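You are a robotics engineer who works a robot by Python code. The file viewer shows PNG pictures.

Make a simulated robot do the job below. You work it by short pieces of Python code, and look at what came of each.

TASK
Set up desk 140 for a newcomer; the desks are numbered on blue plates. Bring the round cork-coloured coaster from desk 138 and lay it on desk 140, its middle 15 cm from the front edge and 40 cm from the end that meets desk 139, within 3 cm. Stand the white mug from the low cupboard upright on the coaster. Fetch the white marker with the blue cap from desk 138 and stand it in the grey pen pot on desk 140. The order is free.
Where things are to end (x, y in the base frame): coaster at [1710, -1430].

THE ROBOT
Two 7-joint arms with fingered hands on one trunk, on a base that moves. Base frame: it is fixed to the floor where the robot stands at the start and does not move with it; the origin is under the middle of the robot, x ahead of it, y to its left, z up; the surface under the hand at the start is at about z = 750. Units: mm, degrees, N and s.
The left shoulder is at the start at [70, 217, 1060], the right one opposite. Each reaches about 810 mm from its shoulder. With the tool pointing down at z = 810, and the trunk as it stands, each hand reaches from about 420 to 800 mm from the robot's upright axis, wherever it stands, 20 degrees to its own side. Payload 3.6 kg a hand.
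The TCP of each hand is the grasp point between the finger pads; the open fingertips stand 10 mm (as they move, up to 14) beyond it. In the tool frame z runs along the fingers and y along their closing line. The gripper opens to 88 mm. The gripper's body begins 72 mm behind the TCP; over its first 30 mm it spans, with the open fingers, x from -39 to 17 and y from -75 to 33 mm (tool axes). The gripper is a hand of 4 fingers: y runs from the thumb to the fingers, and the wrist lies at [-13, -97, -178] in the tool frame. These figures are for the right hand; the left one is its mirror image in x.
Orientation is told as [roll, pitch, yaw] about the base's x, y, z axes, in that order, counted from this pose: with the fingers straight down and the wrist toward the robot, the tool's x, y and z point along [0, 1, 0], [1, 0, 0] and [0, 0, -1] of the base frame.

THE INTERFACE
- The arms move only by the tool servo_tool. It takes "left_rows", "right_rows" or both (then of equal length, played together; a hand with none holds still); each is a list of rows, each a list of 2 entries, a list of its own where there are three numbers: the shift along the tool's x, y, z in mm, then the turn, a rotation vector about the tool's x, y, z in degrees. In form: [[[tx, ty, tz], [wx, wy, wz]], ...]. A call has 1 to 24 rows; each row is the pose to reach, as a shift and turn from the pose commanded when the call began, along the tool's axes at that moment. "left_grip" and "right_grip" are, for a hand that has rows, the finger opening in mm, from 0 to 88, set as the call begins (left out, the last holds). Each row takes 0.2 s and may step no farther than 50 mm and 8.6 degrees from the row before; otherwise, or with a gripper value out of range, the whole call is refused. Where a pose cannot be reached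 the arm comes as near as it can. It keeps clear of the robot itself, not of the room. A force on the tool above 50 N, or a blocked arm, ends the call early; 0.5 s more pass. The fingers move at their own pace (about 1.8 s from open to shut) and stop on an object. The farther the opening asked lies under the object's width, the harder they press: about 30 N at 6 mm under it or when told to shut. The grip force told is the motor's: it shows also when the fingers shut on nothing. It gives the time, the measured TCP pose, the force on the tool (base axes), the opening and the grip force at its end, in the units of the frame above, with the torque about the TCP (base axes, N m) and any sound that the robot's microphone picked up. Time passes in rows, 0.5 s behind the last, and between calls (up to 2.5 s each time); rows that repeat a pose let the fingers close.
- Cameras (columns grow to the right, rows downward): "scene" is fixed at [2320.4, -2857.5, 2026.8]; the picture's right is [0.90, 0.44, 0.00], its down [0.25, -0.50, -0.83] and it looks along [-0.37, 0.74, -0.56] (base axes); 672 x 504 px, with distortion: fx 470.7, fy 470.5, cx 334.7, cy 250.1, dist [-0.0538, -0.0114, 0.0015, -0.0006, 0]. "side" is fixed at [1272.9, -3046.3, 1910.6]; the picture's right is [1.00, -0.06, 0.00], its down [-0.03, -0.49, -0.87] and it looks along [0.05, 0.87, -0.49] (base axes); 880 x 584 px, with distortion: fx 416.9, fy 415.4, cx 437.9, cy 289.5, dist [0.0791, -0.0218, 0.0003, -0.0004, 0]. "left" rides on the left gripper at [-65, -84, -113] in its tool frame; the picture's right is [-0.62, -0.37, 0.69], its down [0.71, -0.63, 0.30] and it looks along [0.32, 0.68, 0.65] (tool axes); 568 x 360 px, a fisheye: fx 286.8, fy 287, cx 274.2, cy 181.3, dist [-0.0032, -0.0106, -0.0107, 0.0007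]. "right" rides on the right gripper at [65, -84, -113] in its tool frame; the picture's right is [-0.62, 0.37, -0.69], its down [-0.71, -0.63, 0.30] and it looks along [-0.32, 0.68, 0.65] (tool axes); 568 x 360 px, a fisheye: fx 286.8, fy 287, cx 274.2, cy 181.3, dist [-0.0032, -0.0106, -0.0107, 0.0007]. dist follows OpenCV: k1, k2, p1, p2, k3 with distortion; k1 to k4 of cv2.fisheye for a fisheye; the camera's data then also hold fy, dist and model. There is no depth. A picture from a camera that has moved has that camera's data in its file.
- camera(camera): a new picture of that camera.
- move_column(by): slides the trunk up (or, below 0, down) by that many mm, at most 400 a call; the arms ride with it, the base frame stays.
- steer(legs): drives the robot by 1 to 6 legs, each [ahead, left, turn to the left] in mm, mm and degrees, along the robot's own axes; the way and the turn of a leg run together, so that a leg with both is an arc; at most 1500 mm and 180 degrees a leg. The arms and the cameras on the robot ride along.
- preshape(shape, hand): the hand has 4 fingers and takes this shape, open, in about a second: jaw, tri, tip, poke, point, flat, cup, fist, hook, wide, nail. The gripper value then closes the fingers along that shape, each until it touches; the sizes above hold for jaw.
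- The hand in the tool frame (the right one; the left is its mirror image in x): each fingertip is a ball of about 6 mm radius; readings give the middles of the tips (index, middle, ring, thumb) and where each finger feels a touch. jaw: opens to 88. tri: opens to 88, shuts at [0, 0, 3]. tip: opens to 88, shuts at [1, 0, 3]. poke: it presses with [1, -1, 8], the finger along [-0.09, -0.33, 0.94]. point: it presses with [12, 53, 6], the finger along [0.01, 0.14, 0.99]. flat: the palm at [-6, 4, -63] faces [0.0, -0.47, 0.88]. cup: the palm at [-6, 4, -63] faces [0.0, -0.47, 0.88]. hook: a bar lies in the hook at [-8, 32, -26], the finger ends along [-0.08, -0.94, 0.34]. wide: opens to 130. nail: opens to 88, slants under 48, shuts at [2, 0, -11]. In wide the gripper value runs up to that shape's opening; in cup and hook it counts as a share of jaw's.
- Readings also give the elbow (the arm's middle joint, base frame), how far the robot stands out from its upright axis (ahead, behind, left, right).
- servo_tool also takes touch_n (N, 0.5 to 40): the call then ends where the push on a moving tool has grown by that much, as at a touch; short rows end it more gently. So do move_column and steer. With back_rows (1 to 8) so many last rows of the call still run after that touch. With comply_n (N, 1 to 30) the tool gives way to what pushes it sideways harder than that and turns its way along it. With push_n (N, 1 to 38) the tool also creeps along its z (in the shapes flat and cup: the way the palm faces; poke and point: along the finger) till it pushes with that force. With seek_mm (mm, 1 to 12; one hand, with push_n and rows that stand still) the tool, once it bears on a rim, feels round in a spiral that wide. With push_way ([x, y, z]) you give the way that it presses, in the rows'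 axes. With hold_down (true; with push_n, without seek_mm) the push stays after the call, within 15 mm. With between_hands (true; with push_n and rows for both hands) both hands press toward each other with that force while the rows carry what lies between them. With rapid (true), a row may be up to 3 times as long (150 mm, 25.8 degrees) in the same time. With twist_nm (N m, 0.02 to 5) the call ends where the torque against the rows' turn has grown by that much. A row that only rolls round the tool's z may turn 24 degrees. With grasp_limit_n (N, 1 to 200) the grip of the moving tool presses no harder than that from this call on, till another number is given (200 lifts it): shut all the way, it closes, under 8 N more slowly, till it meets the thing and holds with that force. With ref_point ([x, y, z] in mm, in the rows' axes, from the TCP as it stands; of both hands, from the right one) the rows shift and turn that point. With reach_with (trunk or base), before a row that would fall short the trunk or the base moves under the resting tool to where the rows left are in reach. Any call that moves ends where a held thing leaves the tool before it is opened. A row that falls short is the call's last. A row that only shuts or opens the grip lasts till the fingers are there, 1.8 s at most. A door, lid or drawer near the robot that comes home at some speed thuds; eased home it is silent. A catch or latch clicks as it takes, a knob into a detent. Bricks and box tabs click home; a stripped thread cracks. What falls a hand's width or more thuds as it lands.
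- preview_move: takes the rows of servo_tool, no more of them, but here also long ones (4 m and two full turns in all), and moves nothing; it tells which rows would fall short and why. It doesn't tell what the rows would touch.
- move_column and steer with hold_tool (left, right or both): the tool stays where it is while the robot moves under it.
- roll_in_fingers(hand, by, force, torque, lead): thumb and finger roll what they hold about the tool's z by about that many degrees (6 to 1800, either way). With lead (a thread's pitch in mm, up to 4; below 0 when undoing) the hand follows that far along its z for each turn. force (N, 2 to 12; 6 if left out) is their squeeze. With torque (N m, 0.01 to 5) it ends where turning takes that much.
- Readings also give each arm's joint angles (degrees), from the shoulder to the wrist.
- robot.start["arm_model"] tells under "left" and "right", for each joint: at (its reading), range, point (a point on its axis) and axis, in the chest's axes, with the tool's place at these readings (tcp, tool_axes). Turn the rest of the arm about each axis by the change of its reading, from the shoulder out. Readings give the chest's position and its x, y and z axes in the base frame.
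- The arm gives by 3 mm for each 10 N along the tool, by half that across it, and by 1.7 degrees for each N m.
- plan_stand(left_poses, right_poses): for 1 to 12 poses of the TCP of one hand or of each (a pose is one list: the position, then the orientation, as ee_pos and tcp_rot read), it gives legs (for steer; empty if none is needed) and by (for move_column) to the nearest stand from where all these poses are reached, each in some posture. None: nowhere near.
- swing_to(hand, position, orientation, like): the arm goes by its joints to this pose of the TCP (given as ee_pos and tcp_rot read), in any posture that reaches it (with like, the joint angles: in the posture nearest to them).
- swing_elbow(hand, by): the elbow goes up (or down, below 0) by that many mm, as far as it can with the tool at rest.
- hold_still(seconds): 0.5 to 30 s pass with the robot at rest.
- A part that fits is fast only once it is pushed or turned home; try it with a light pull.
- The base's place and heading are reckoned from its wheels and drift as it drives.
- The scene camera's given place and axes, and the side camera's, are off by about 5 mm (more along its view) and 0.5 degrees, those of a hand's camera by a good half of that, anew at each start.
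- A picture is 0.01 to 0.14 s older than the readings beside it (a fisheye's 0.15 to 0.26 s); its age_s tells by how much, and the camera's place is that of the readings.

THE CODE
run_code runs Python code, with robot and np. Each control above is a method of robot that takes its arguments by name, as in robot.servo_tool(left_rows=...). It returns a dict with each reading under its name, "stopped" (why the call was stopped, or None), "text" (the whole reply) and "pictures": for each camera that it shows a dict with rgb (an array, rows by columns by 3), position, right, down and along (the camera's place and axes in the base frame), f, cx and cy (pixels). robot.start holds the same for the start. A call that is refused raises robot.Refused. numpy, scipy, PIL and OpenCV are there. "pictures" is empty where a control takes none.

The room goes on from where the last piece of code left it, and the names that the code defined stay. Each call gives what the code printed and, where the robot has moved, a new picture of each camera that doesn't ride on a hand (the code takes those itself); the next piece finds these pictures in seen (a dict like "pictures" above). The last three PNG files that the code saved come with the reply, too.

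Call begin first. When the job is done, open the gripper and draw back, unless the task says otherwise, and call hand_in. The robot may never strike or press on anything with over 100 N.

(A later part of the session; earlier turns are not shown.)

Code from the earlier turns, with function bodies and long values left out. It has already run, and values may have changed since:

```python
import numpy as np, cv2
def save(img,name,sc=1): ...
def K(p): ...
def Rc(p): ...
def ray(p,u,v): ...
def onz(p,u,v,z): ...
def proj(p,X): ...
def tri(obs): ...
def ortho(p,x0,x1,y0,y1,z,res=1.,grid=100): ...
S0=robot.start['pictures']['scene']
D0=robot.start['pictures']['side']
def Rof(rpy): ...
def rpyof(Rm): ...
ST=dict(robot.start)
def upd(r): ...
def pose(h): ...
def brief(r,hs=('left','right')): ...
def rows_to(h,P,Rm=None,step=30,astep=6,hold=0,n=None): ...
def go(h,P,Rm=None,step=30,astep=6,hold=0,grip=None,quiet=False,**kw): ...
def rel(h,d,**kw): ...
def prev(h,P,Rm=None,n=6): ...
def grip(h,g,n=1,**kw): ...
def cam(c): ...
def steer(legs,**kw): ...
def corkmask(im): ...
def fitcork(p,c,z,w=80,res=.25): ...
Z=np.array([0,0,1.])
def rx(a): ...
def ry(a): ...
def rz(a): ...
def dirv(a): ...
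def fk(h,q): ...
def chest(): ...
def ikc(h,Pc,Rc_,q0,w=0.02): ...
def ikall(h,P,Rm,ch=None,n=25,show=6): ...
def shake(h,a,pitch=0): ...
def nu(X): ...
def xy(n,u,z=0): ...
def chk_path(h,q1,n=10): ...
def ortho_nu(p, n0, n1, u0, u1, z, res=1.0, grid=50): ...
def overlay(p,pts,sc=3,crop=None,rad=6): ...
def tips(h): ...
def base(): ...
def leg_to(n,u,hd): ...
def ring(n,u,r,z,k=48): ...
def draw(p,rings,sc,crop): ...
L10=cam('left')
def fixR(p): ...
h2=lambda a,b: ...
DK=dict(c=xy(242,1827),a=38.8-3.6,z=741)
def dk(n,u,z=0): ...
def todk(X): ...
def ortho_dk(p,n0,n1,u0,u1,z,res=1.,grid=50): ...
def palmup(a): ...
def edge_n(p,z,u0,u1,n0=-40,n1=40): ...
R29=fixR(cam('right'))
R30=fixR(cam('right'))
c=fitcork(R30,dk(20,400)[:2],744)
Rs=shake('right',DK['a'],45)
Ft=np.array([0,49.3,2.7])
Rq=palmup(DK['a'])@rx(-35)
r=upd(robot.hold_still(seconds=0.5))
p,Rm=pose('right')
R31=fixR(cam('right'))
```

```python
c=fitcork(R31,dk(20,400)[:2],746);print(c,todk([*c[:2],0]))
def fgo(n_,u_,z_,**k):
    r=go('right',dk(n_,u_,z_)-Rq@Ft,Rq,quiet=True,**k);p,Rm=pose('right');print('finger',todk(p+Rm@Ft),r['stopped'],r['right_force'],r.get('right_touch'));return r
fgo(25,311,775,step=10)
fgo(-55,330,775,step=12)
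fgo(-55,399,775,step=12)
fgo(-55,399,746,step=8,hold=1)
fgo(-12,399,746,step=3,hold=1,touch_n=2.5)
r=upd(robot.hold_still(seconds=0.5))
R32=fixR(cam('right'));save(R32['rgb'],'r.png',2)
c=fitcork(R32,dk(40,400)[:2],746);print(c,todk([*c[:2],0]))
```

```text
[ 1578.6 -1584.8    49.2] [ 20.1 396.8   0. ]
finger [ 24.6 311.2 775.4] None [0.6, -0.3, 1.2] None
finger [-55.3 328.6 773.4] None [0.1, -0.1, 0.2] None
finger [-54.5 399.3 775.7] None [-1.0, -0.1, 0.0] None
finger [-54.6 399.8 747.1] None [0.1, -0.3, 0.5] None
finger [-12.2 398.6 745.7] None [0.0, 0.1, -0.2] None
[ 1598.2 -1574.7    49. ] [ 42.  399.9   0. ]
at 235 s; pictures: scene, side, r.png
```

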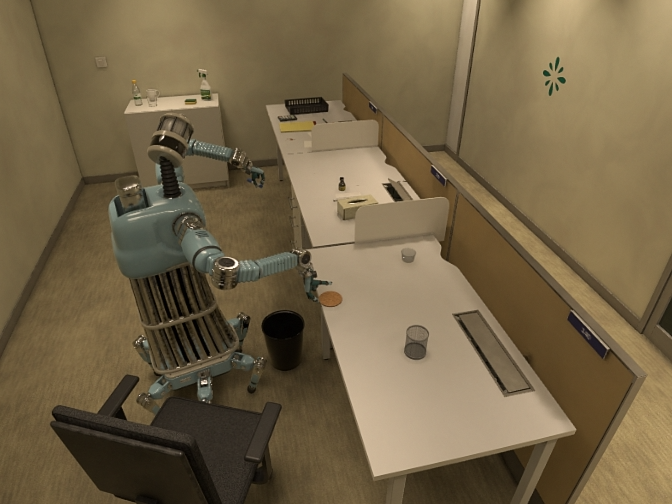

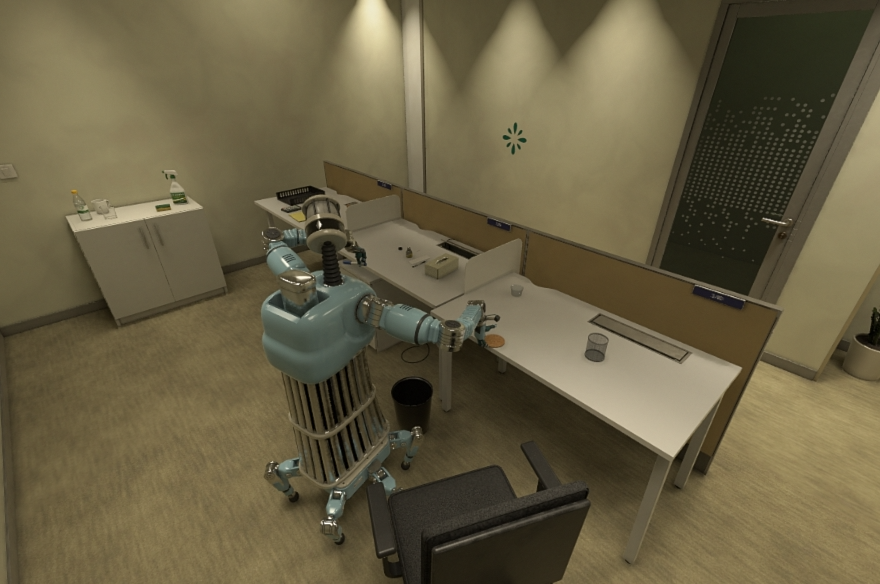

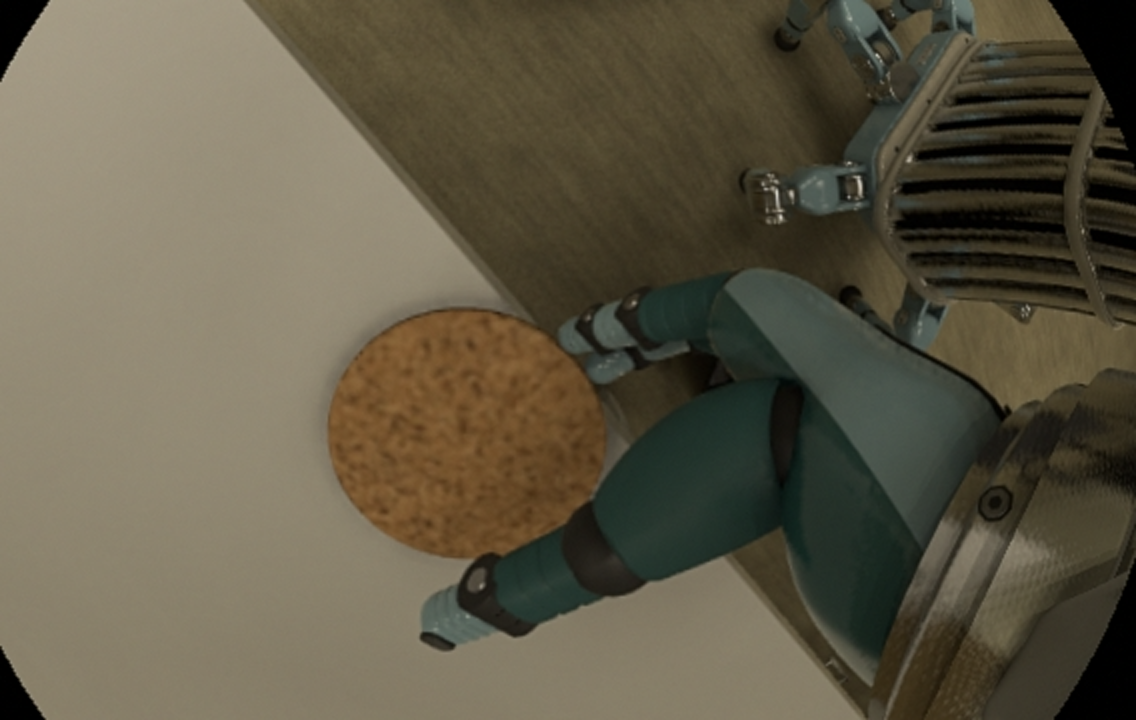

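```python
fgo(-17,399.5,746,step=3)
fgo(-17,399.5,748.8,step=2,hold=1)
fgo(45,399.5,748.6,step=3,hold=1,touch_n=3)
r=upd(robot.hold_still(seconds=0.5))
R33=fixR(cam('right'));save(R33['rgb'],'r.png',2)
c=fitcork(R33,dk(98,400)[:2],746);print(c,todk([*c[:2],0]))
```

```text
finger [-16.5 401.  747. ] None [0.7, 1.1, 0.5] None
finger [-16.  398.4 747.6] None [-0.3, -0.5, -0.1] None
finger [ -3.4 398.8 748.8] stopped in row 7 (right hand): the force on the tool changed by as much as was asked; the commanded pose now lies on the row's line, as far along as the tool got [-2.7, -1.8, 1.3] [None, [-7.9, 53.5, 9.2], None, None]
[ 1603.4 -1569.8    49.2] [ 49.  398.8   0. ]
at 239 s; pictures: scene, side, r.png
```

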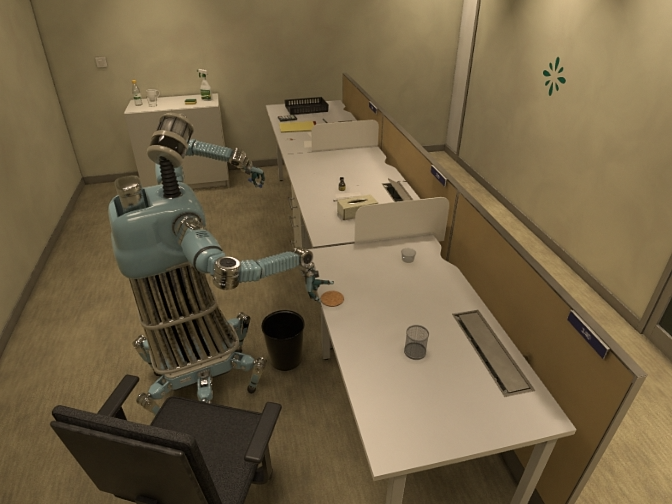

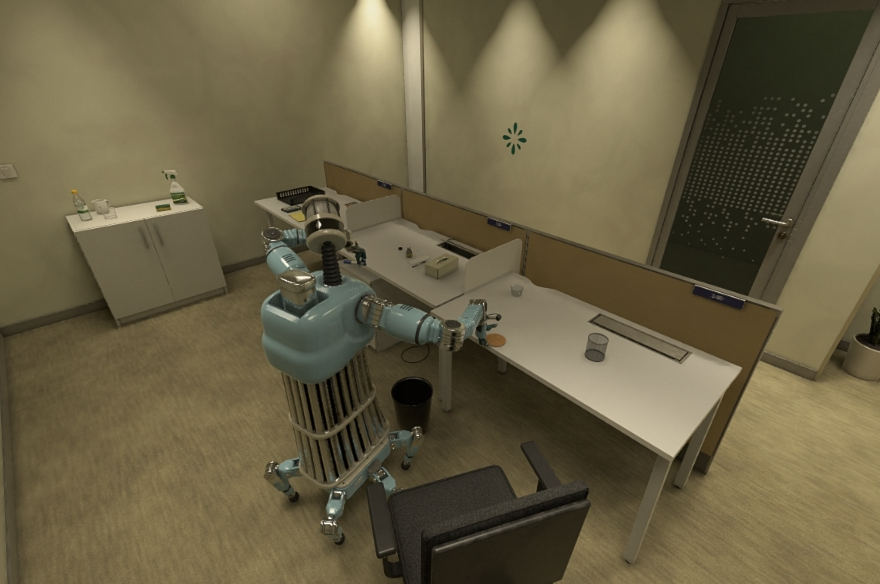

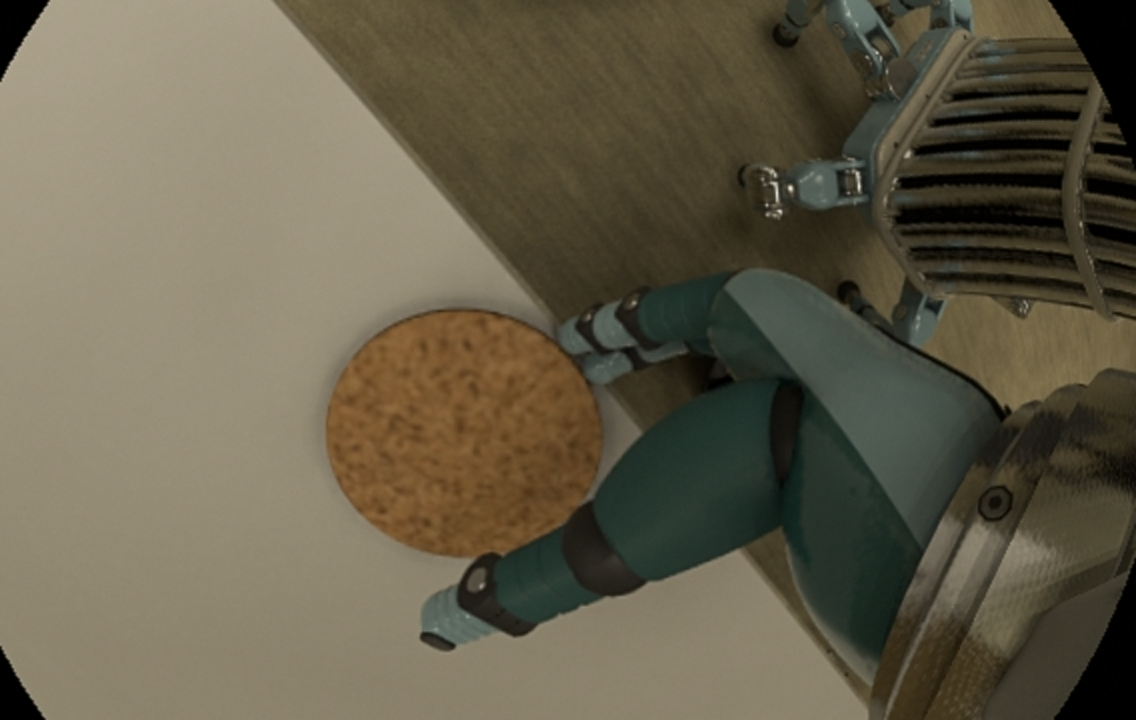

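```python
def frel(dn,du,dz,n=1,hold=0,**k):
    p,Rm=pose('right');d=Rm.T@(dn*dirv(DK['a'])+du*dirv(DK['a']-90)+dz*Z)
    rows=[[list(map(float,d*(i+1)/n)),[0,0,0]] for i in range(n)];rows+=[rows[-1]]*hold
    r=upd(robot.servo_tool(right_rows=rows,**k));p,Rm=pose('right');print('finger',todk(p+Rm@Ft),r['stopped'],r['right_force'],r.get('right_touch'));return r
frel(-4,0,1.8,2,2)
frel(18,0,0,9,1,touch_n=3)
r=upd(robot.hold_still(seconds=0.5))
R33=fixR(cam('right'));save(R33['rgb'],'r.png',2)
c=fitcork(R33,dk(60,400)[:2],746);print(c,todk([*c[:2],0]))
```

```text
finger [ -6.5 398.7 748.7] None [-0.5, -0.3, 0.6] None
finger [ -3.1 398.4 748.7] stopped in row 4 (right hand): the force on the tool changed by as much as was asked; the commanded pose now lies on the row's line, as far along as the tool got [0.4, -0.2, -0.9] None
[ 1604.2 -1568.9    49.2] [ 50.3 398.5   0. ]
at 242 s; pictures: scene, side, r.png
```

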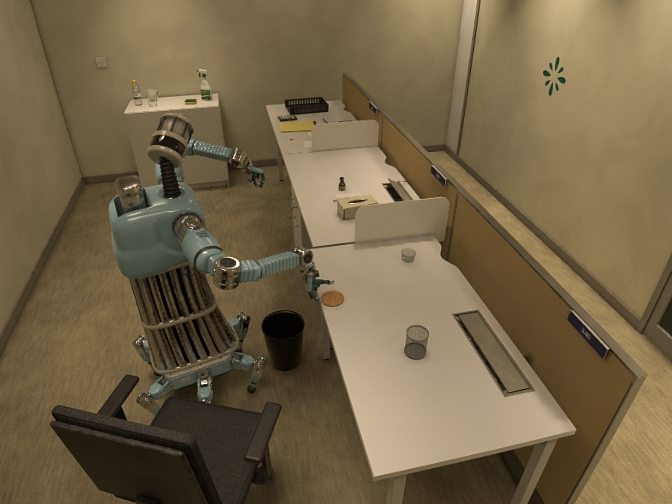

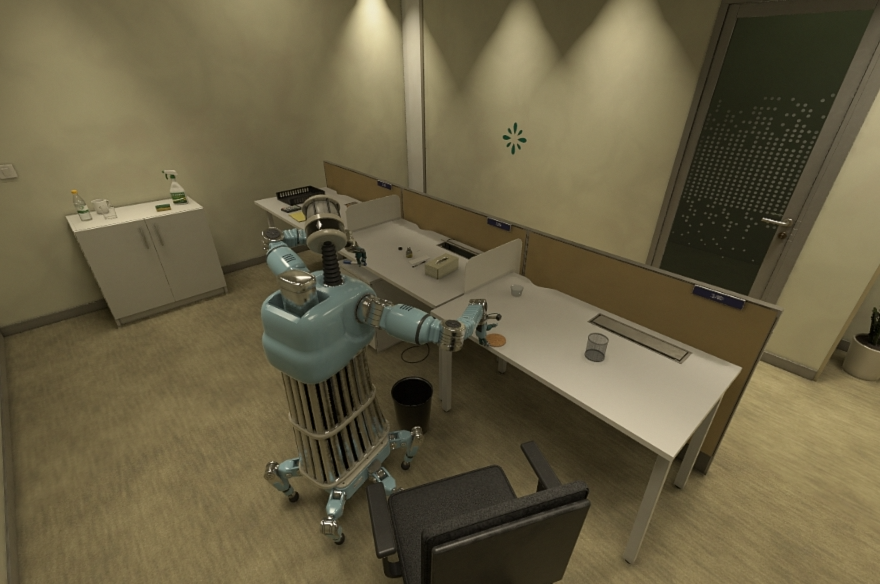

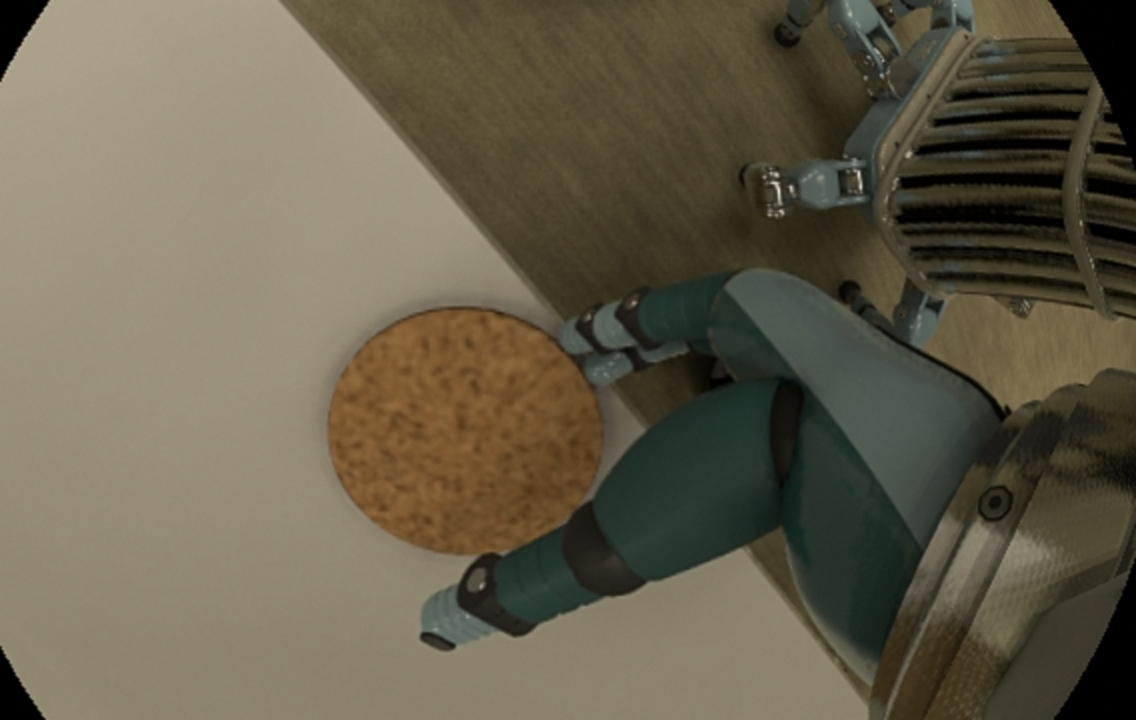

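```python
frel(-4,0,1.8,2,2)
frel(18,0,0,9,1,touch_n=3)
r=upd(robot.hold_still(seconds=0.5))
R33=fixR(cam('right'));save(R33['rgb'],'r.png',2)
c=fitcork(R33,dk(60,400)[:2],746);print(c,todk([*c[:2],0]))
```

```text
finger [ -6.2 397.7 750.8] None [0.4, 0.4, -0.9] None
finger [ 11.1 398.5 751.4] None [0.2, -0.4, -0.8] None
[ 1614.5 -1564.2    48.6] [ 61.4 400.6   0. ]
at 245 s; pictures: scene, side, r.png
```

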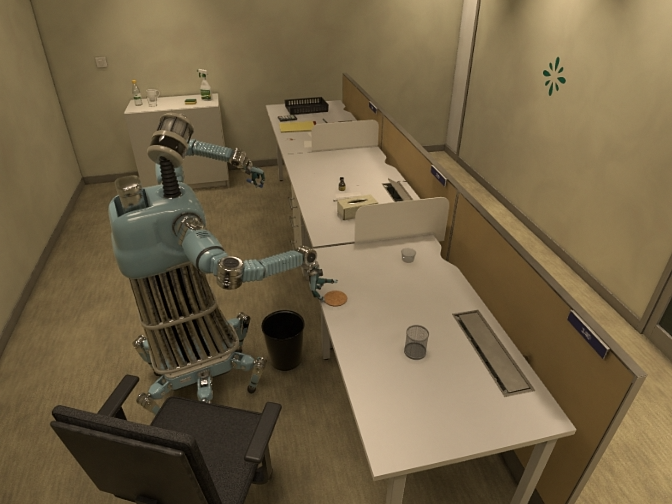

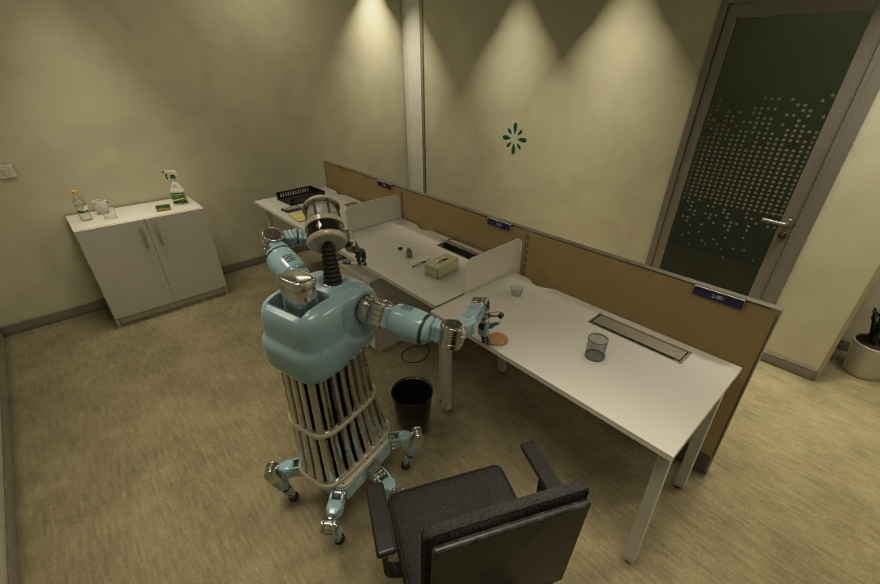

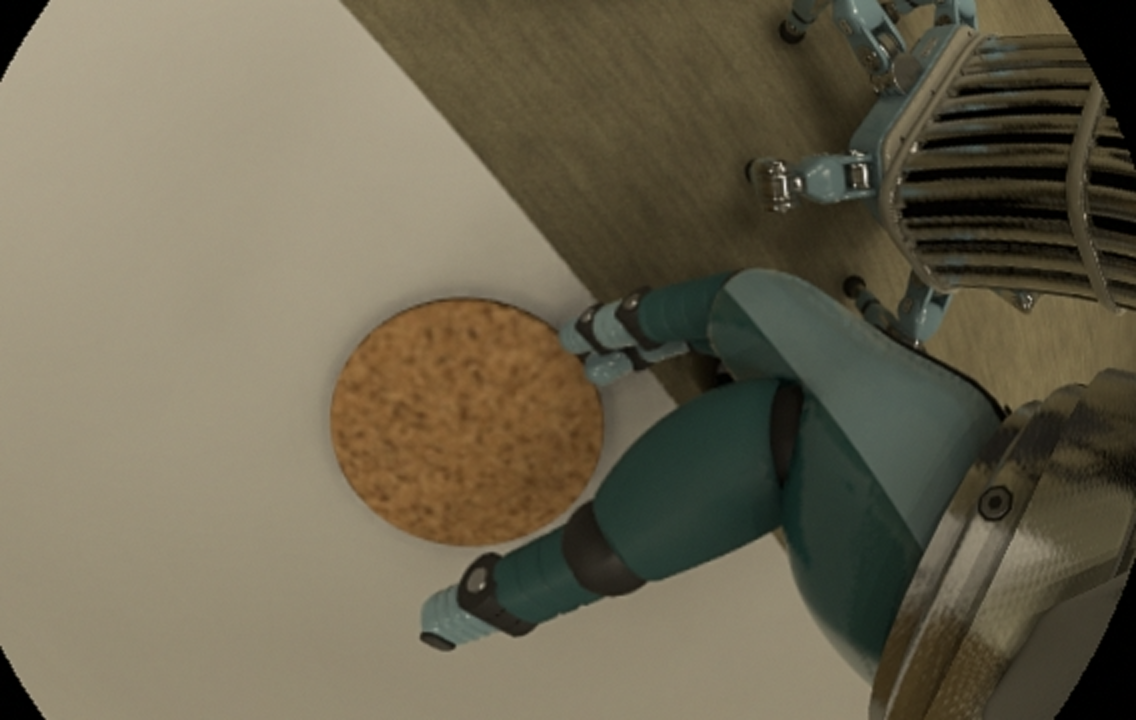

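```python
frel(-4,0,0,2,1)
frel(0,0,-7,8,0,touch_n=1.5)
p,Rm=pose('right');dn_=list(map(float,Rm.T@(-Z)))
frel(55,1,0,16,2,push_n=1.2,push_way=dn_)
r=upd(robot.hold_still(seconds=0.5))
R34=fixR(cam('right'));save(R34['rgb'],'r.png',2)
c=fitcork(R34,dk(110,400)[:2],745);print(c,todk([*c[:2],0]))
```

```text
finger [  7.8 398.9 750.2] None [1.5, 0.0, 0.4] None
finger [  7.  399.  749.4] stopped in row 6 (right hand): the force on the tool changed by as much as was asked; the commanded pose now lies on the row's line, as far along as the tool got [0.1, 0.4, -0.7] None
finger [ 61.7 398.9 748.2] None [0.7, 0.4, -0.3] [None, [-7.4, 53.8, 6.4], None, None]
[ 1660.7 -1533.6    49.3] [116.7 402.3   0. ]
at 252 s; pictures: scene, side, r.png
```

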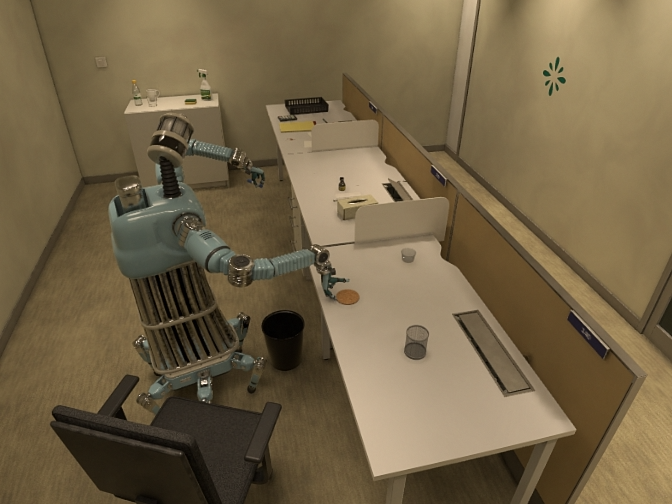

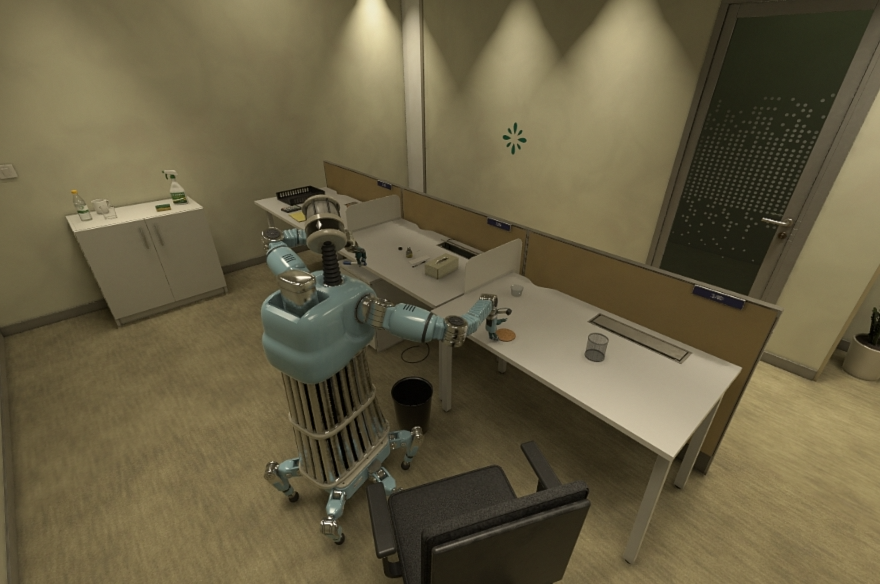

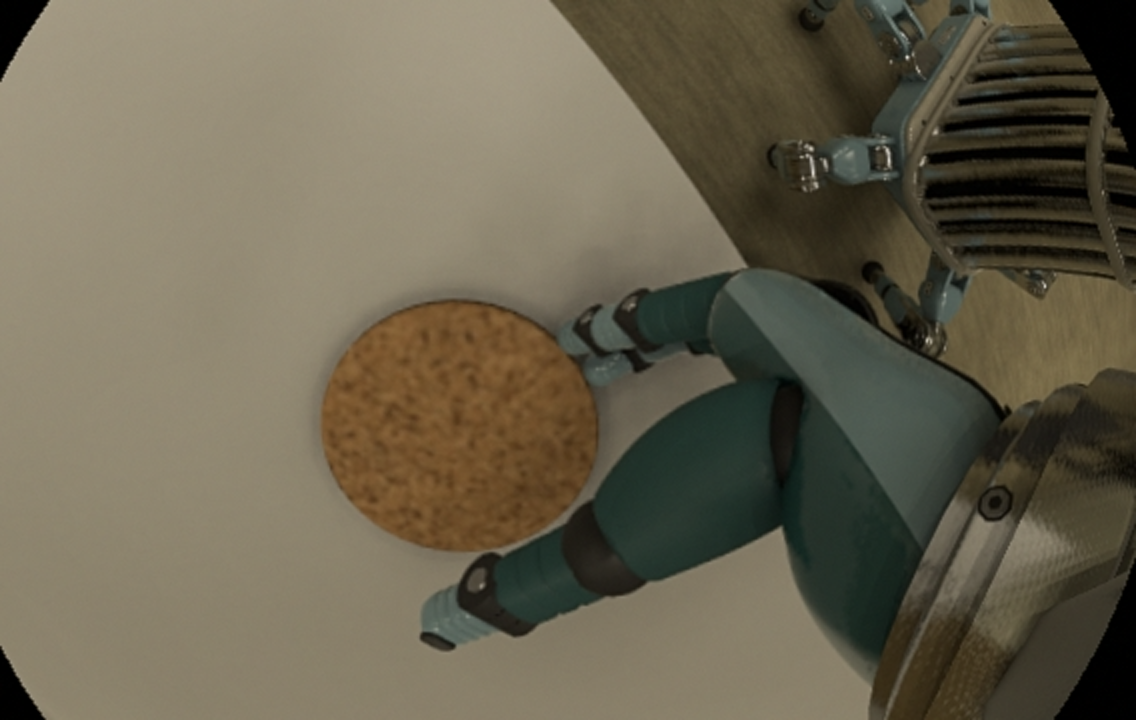

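```python
frel(32,-0.5,0,11,2,push_n=1.2,push_way=dn_)
frel(-8,0,5,3,0)
frel(-40,-60,130,10,2)
r=upd(robot.hold_still(seconds=0.5))
R35=fixR(cam('right'));save(R35['rgb'],'r.png',2)
c=fitcork(R35,dk(150,400)[:2],745);print(c,todk([*c[:2],0]))
save(ortho_dk(R35,-100,350,-100,600,740,.7,50),'c.png')
```

```text
finger [ 93.7 398.1 749.7] None [0.2, 1.0, 0.9] [None, [-8.6, 54.0, 8.4], None, None]
finger [ 86.1 398.  753. ] None [-0.1, -0.1, 0.0] None
finger [ 45.4 338.2 883.1] None [-0.4, 0.3, 0.1] None
[ 1683.3 -1515.4    49.1] [145.8 400.4   0. ]
at 259 s; pictures: scene, side, r.png, c.png
```

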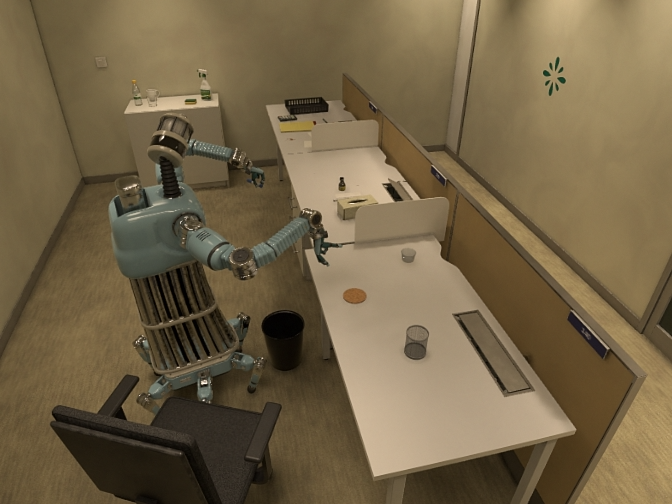

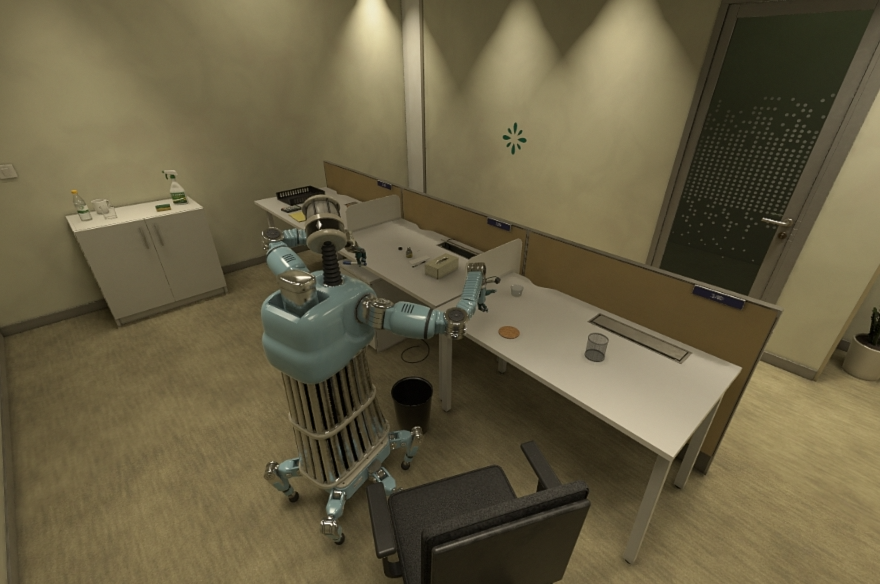

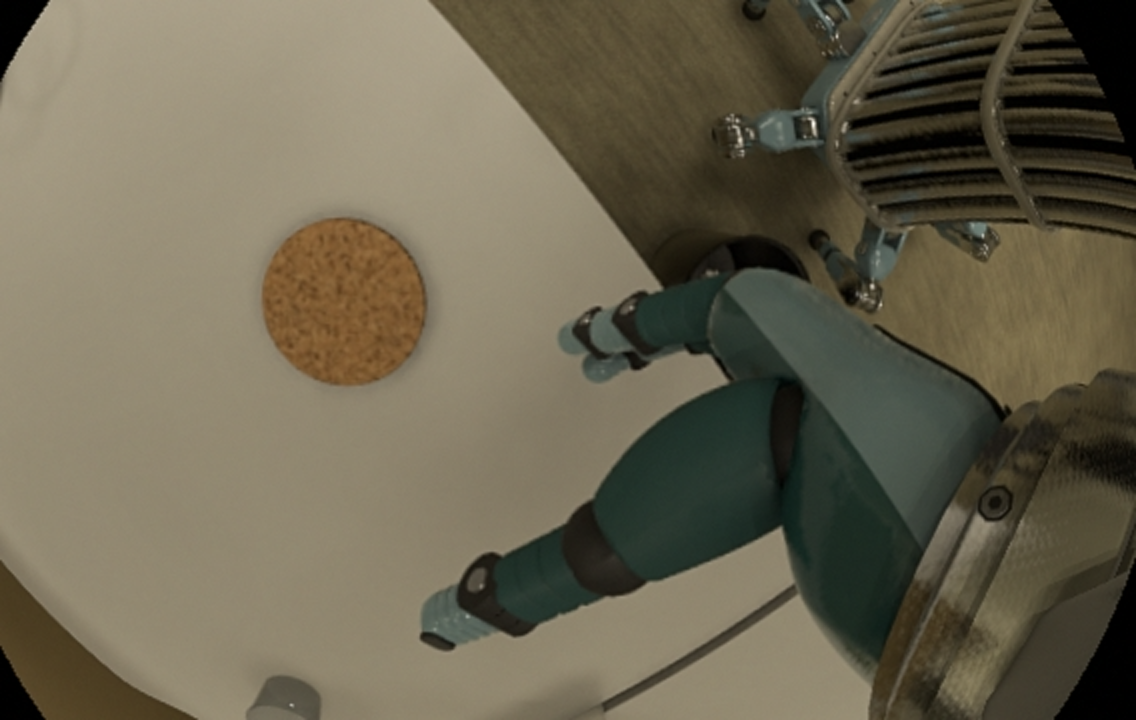

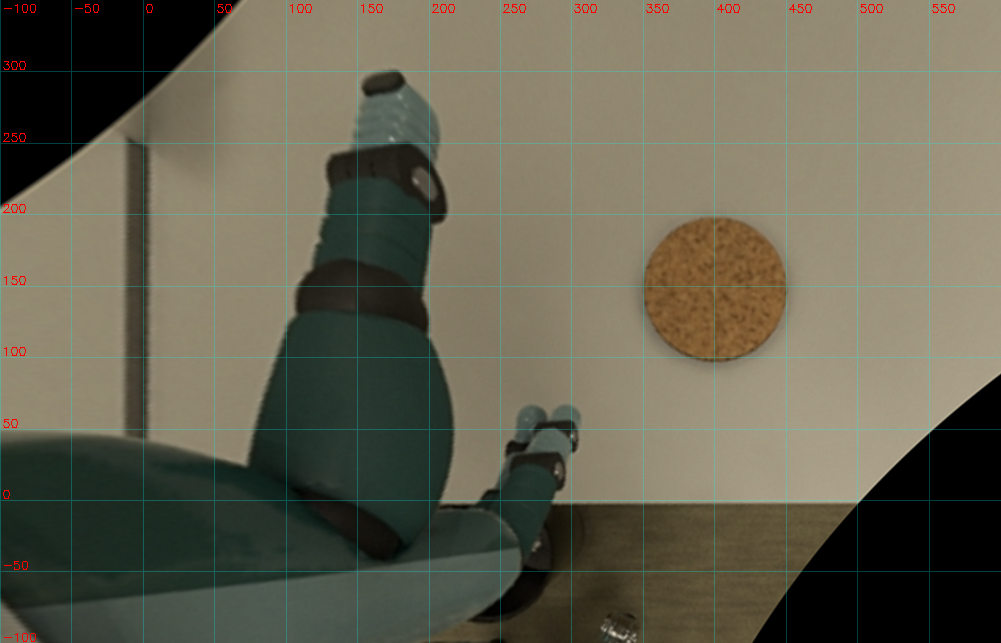

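```python
S,D=seen['scene'],seen['side']
for p in (S,D): print(fitcork(p,(1710,-1430),745,w=120,res=.5))
print(tri([(S,354.5,296),(D,509,332)]))
for p,uv in ((S0,(84,183)),(S0,(45,262)),(S0,(2,352)),(D0,(8,337)),(D0,(12,450)),(D0,(16,580)),(D0,(700,470)),(D0,(810,380)),(D0,(862,375)),(S0,(640,332)),(S0,(447,150))):
    print(uv,nu(onz(p,*uv,0)).round())
save(ortho_nu(S0,-1800,1500,0,3800,0,4,500),'a.png');save(ortho_nu(D0,-1800,1500,0,3800,0,4,500),'b.png')
```

```text
[ 1709.1 -1432.     50.6]
[ 1703.4 -1423.7    50. ]
(array([ 1707.2, -1423.8,   739.3]), [array([ 0.1, -0.8]), array([0.2, 0.7])])
(84, 183) [-1511.  -948.     0.]
(45, 262) [-1508.   439.     0.]
(2, 352) [-1508.  1386.     0.]
(8, 337) [-1496.  -929.     0.]
(12, 450) [-1514.   441.     0.]
(16, 580) [-1524.  1301.     0.]
(700, 470) [1077. 2979.    0.]
(810, 380) [2336. 3173.    0.]
(862, 375) [2643. 3375.    0.]
(640, 332) [2334. 2063.   -0.]
(447, 150) [2344. -936.   -0.]
at 259 s; pictures: a.png, b.png
```

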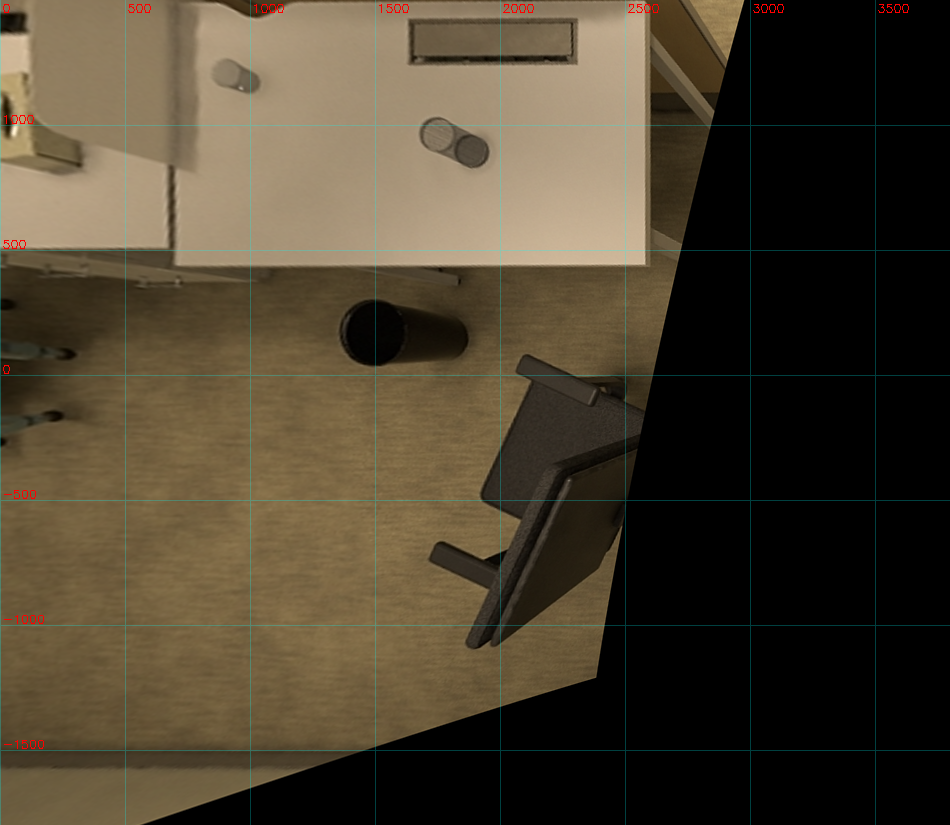

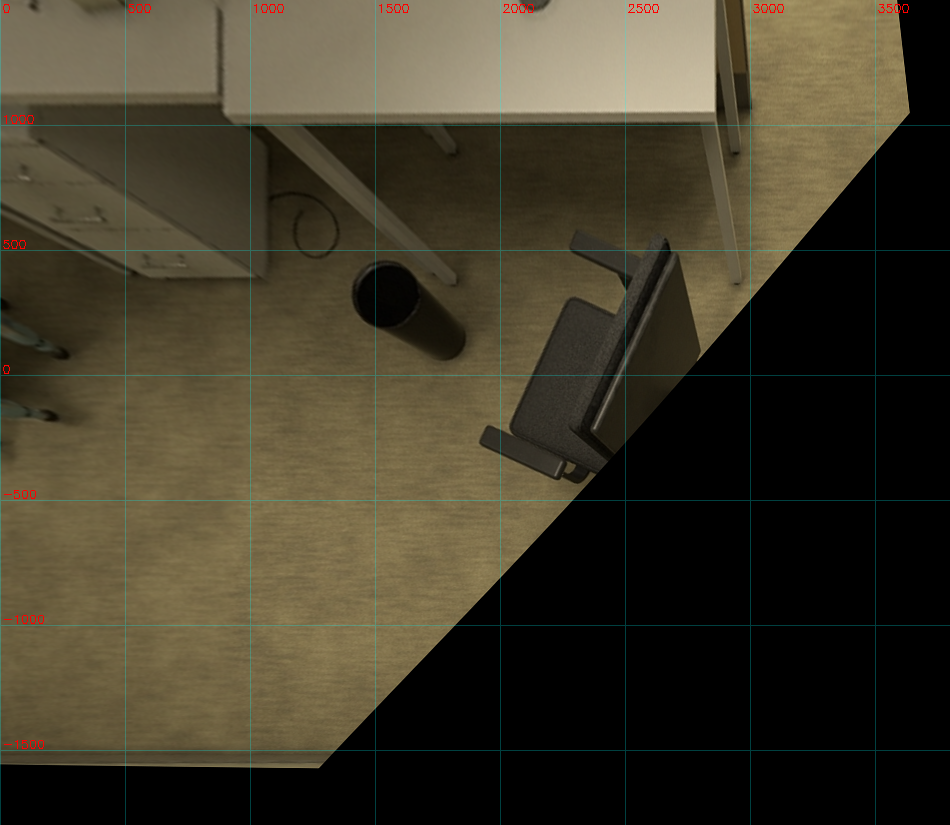

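```python
Rl=palmup(-45)@rx(10)
Pl=dk(-250,850,1130)
prev('right',Pl,Rl,n=12)
Rl2=palmup(-20)@rx(0)
prev('right',dk(-100,750,1130),Rl2,n=12)
```

```text
every row is in reach
right fingertips at the last pose, as now bent (base frame): [[1623.0, -2124.0, 1083.0], [1634.0, -2115.0, 1082.0], [1601.0, -2063.0, 1129.0], [1615.0, -2105.0, 1180.0]]
every row is in reach
right fingertips at the last pose, as now bent (base frame): [[1685.0, -1950.0, 1082.0], [1691.0, -1937.0, 1081.0], [1648.0, -1907.0, 1137.0], [1686.0, -1943.0, 1181.0]]
at 259 s; pictures: scene, side
```

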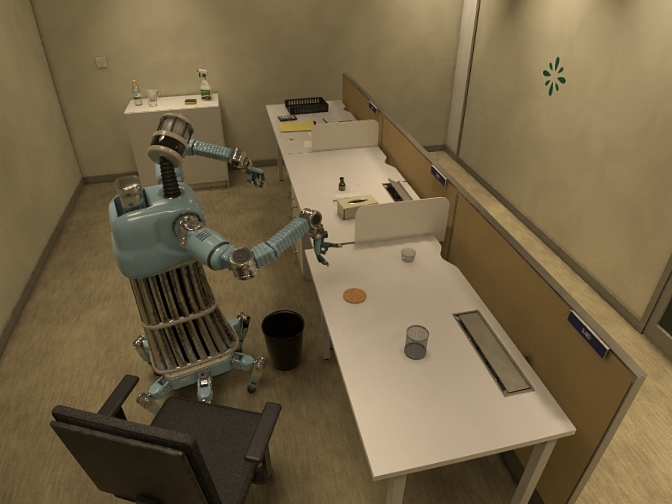

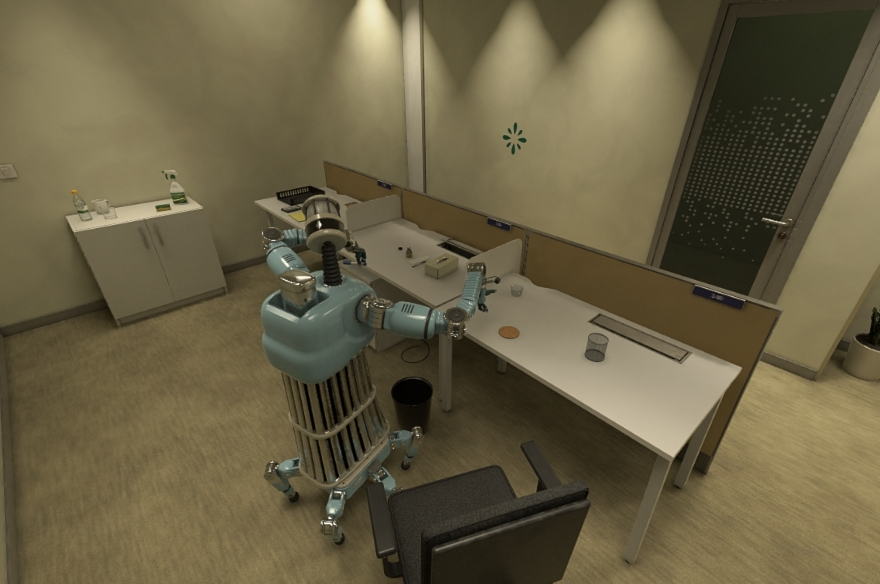

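```python
go('right',dk(-20,600,1050),palmup(5),step=20,astep=4,hold=1)
go('right',Pl,Rl,step=20,astep=4,hold=1)
r=upd(robot.hold_still(seconds=0.5))
R36=fixR(cam('right'));save(R36['rgb'],'r.png',2)
save(ortho_dk(R36,-2200,1200,0,3600,0,4,500),'c.png')
```

```text
t=263.2 stop=None base=[891.7, -1689.1, 49.2] chestz=1060.4
  right pos [1664.6, -1774.3, 1049.7] rot [-109.3, 90.0, 76.1] F [-0.8, 0.2, 0.7] T [0.01, -0.04, 0.0] gap 87.2 gf 0.1
     J [75.3, 111.3, -64.7, 109.6, 59.8, -61.9, -128.5] elb [1254.3, -2002.7, 1091.2]
  * left_touch: [[-7.8, 6.5, 0.7], [7.6, 7.0, 2.0], None, [0.3, -9.1, 1.0]]
  * right joints allow a turn about the tool's z of: [150.0, -180.0]
t=267.2 stop=None base=[891.7, -1689.1, 49.2] chestz=1062.6
  right pos [1614.7, -2111.8, 1133.3] rot [-179.8, 79.9, -44.8] F [-0.7, -0.3, 0.8] T [0.0, -0.02, 0.0] gap 87.2 gf 0.1
     J [74.4, 128.8, -63.3, 93.5, 44.9, -73.0, -115.4] elb [1186.6, -2033.2, 1119.1]
  * left_touch: [[-8.1, 6.4, 1.2], [6.9, 8.6, 1.1], None, [1.5, -9.0, 0.9]]
  * right joints allow a turn about the tool's z of: [330.0, -210.0]
at 268 s; pictures: scene, side, r.png, c.png
```

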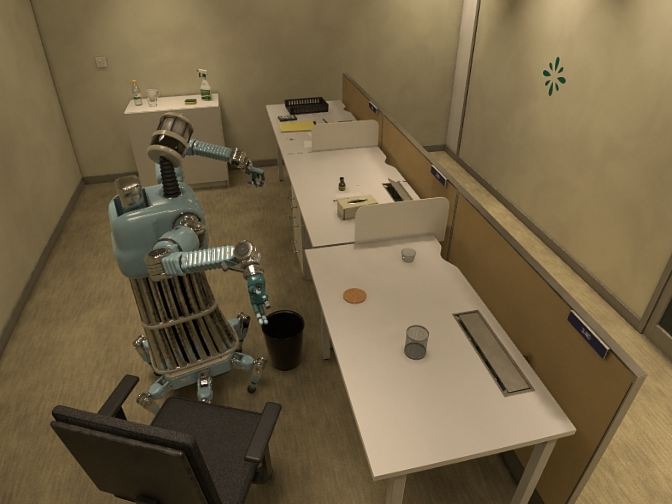

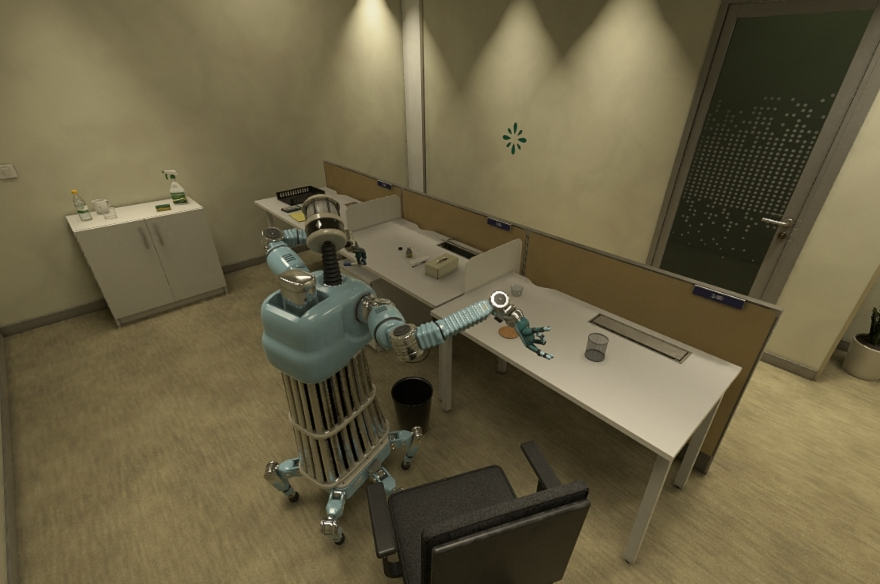

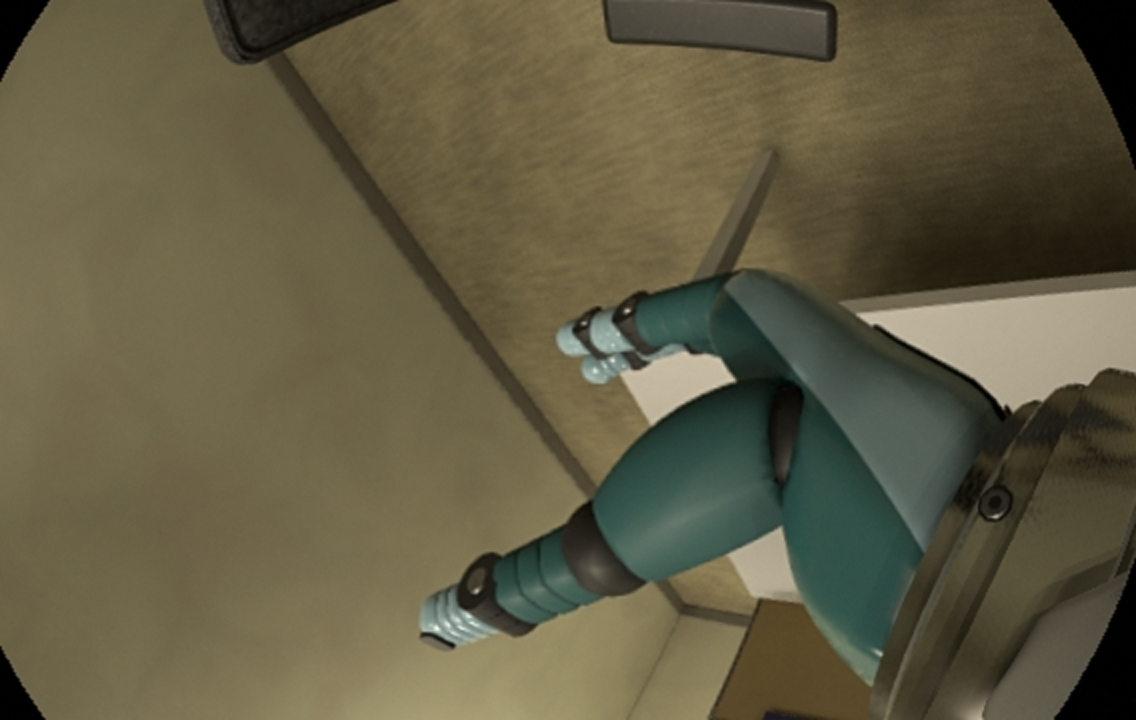

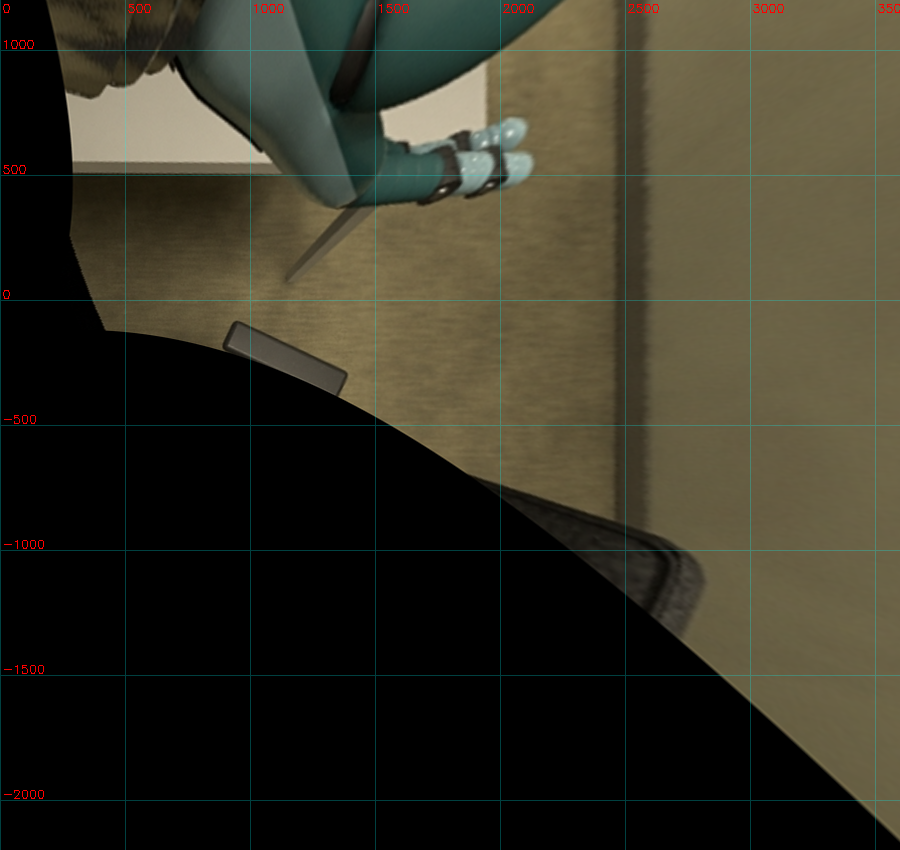

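```python
Rl=palmup(-100)@rx(15)
Pl=dk(-650,780,1200)
pv=prev('right',Pl,Rl,n=12)
if 'every row' in pv['text']:
    go('right',Pl,Rl,step=20,astep=4,hold=1)
    r=upd(robot.hold_still(seconds=0.5))
    R37=fixR(cam('right'));save(R37['rgb'],'r.png',2)
    save(ortho_dk(R37,-2200,1200,0,3000,0,4,500),'c.png')
L12=cam('left');save(np.hstack([L10['rgb'][130:340,170:380],L12['rgb'][130:340,170:380]]),'l.png',3);print(ST['left_fingertips'],ST['left_finger_gap'])
```

```text
every row is in reach
right fingertips at the last pose, as now bent (base frame): [[1243.0, -2296.0, 1151.0], [1256.0, -2299.0, 1151.0], [1281.0, -2239.0, 1191.0], [1254.0, -2270.0, 1246.0]]
t=272.5 stop=None base=[891.7, -1689.1, 49.2] chestz=1062.9
  right pos [1251.8, -2284.0, 1196.3] rot [-179.0, 75.2, -99.0] F [-0.3, 0.1, 0.1] T [-0.02, -0.01, 0.02] gap 87.2 gf 0.0
     J [120.2, 141.1, -52.1, 103.8, -10.3, -109.3, -145.9] elb [1127.3, -2038.8, 977.0]
  * left_touch: [[-9.2, 6.5, 0.9], [7.7, 7.3, 1.4], None, [0.4, -9.3, 1.1]]
  * right joints allow a turn about the tool's z of: [110.0, -30.0]
[[-7.4, 9.7, 2.9], [7.0, 11.0, 3.3], [21.1, -3.0, -54.6], [0.2, -12.3, 2.5]] 8.4
at 273 s; pictures: scene, side, r.png, c.png, l.png
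```

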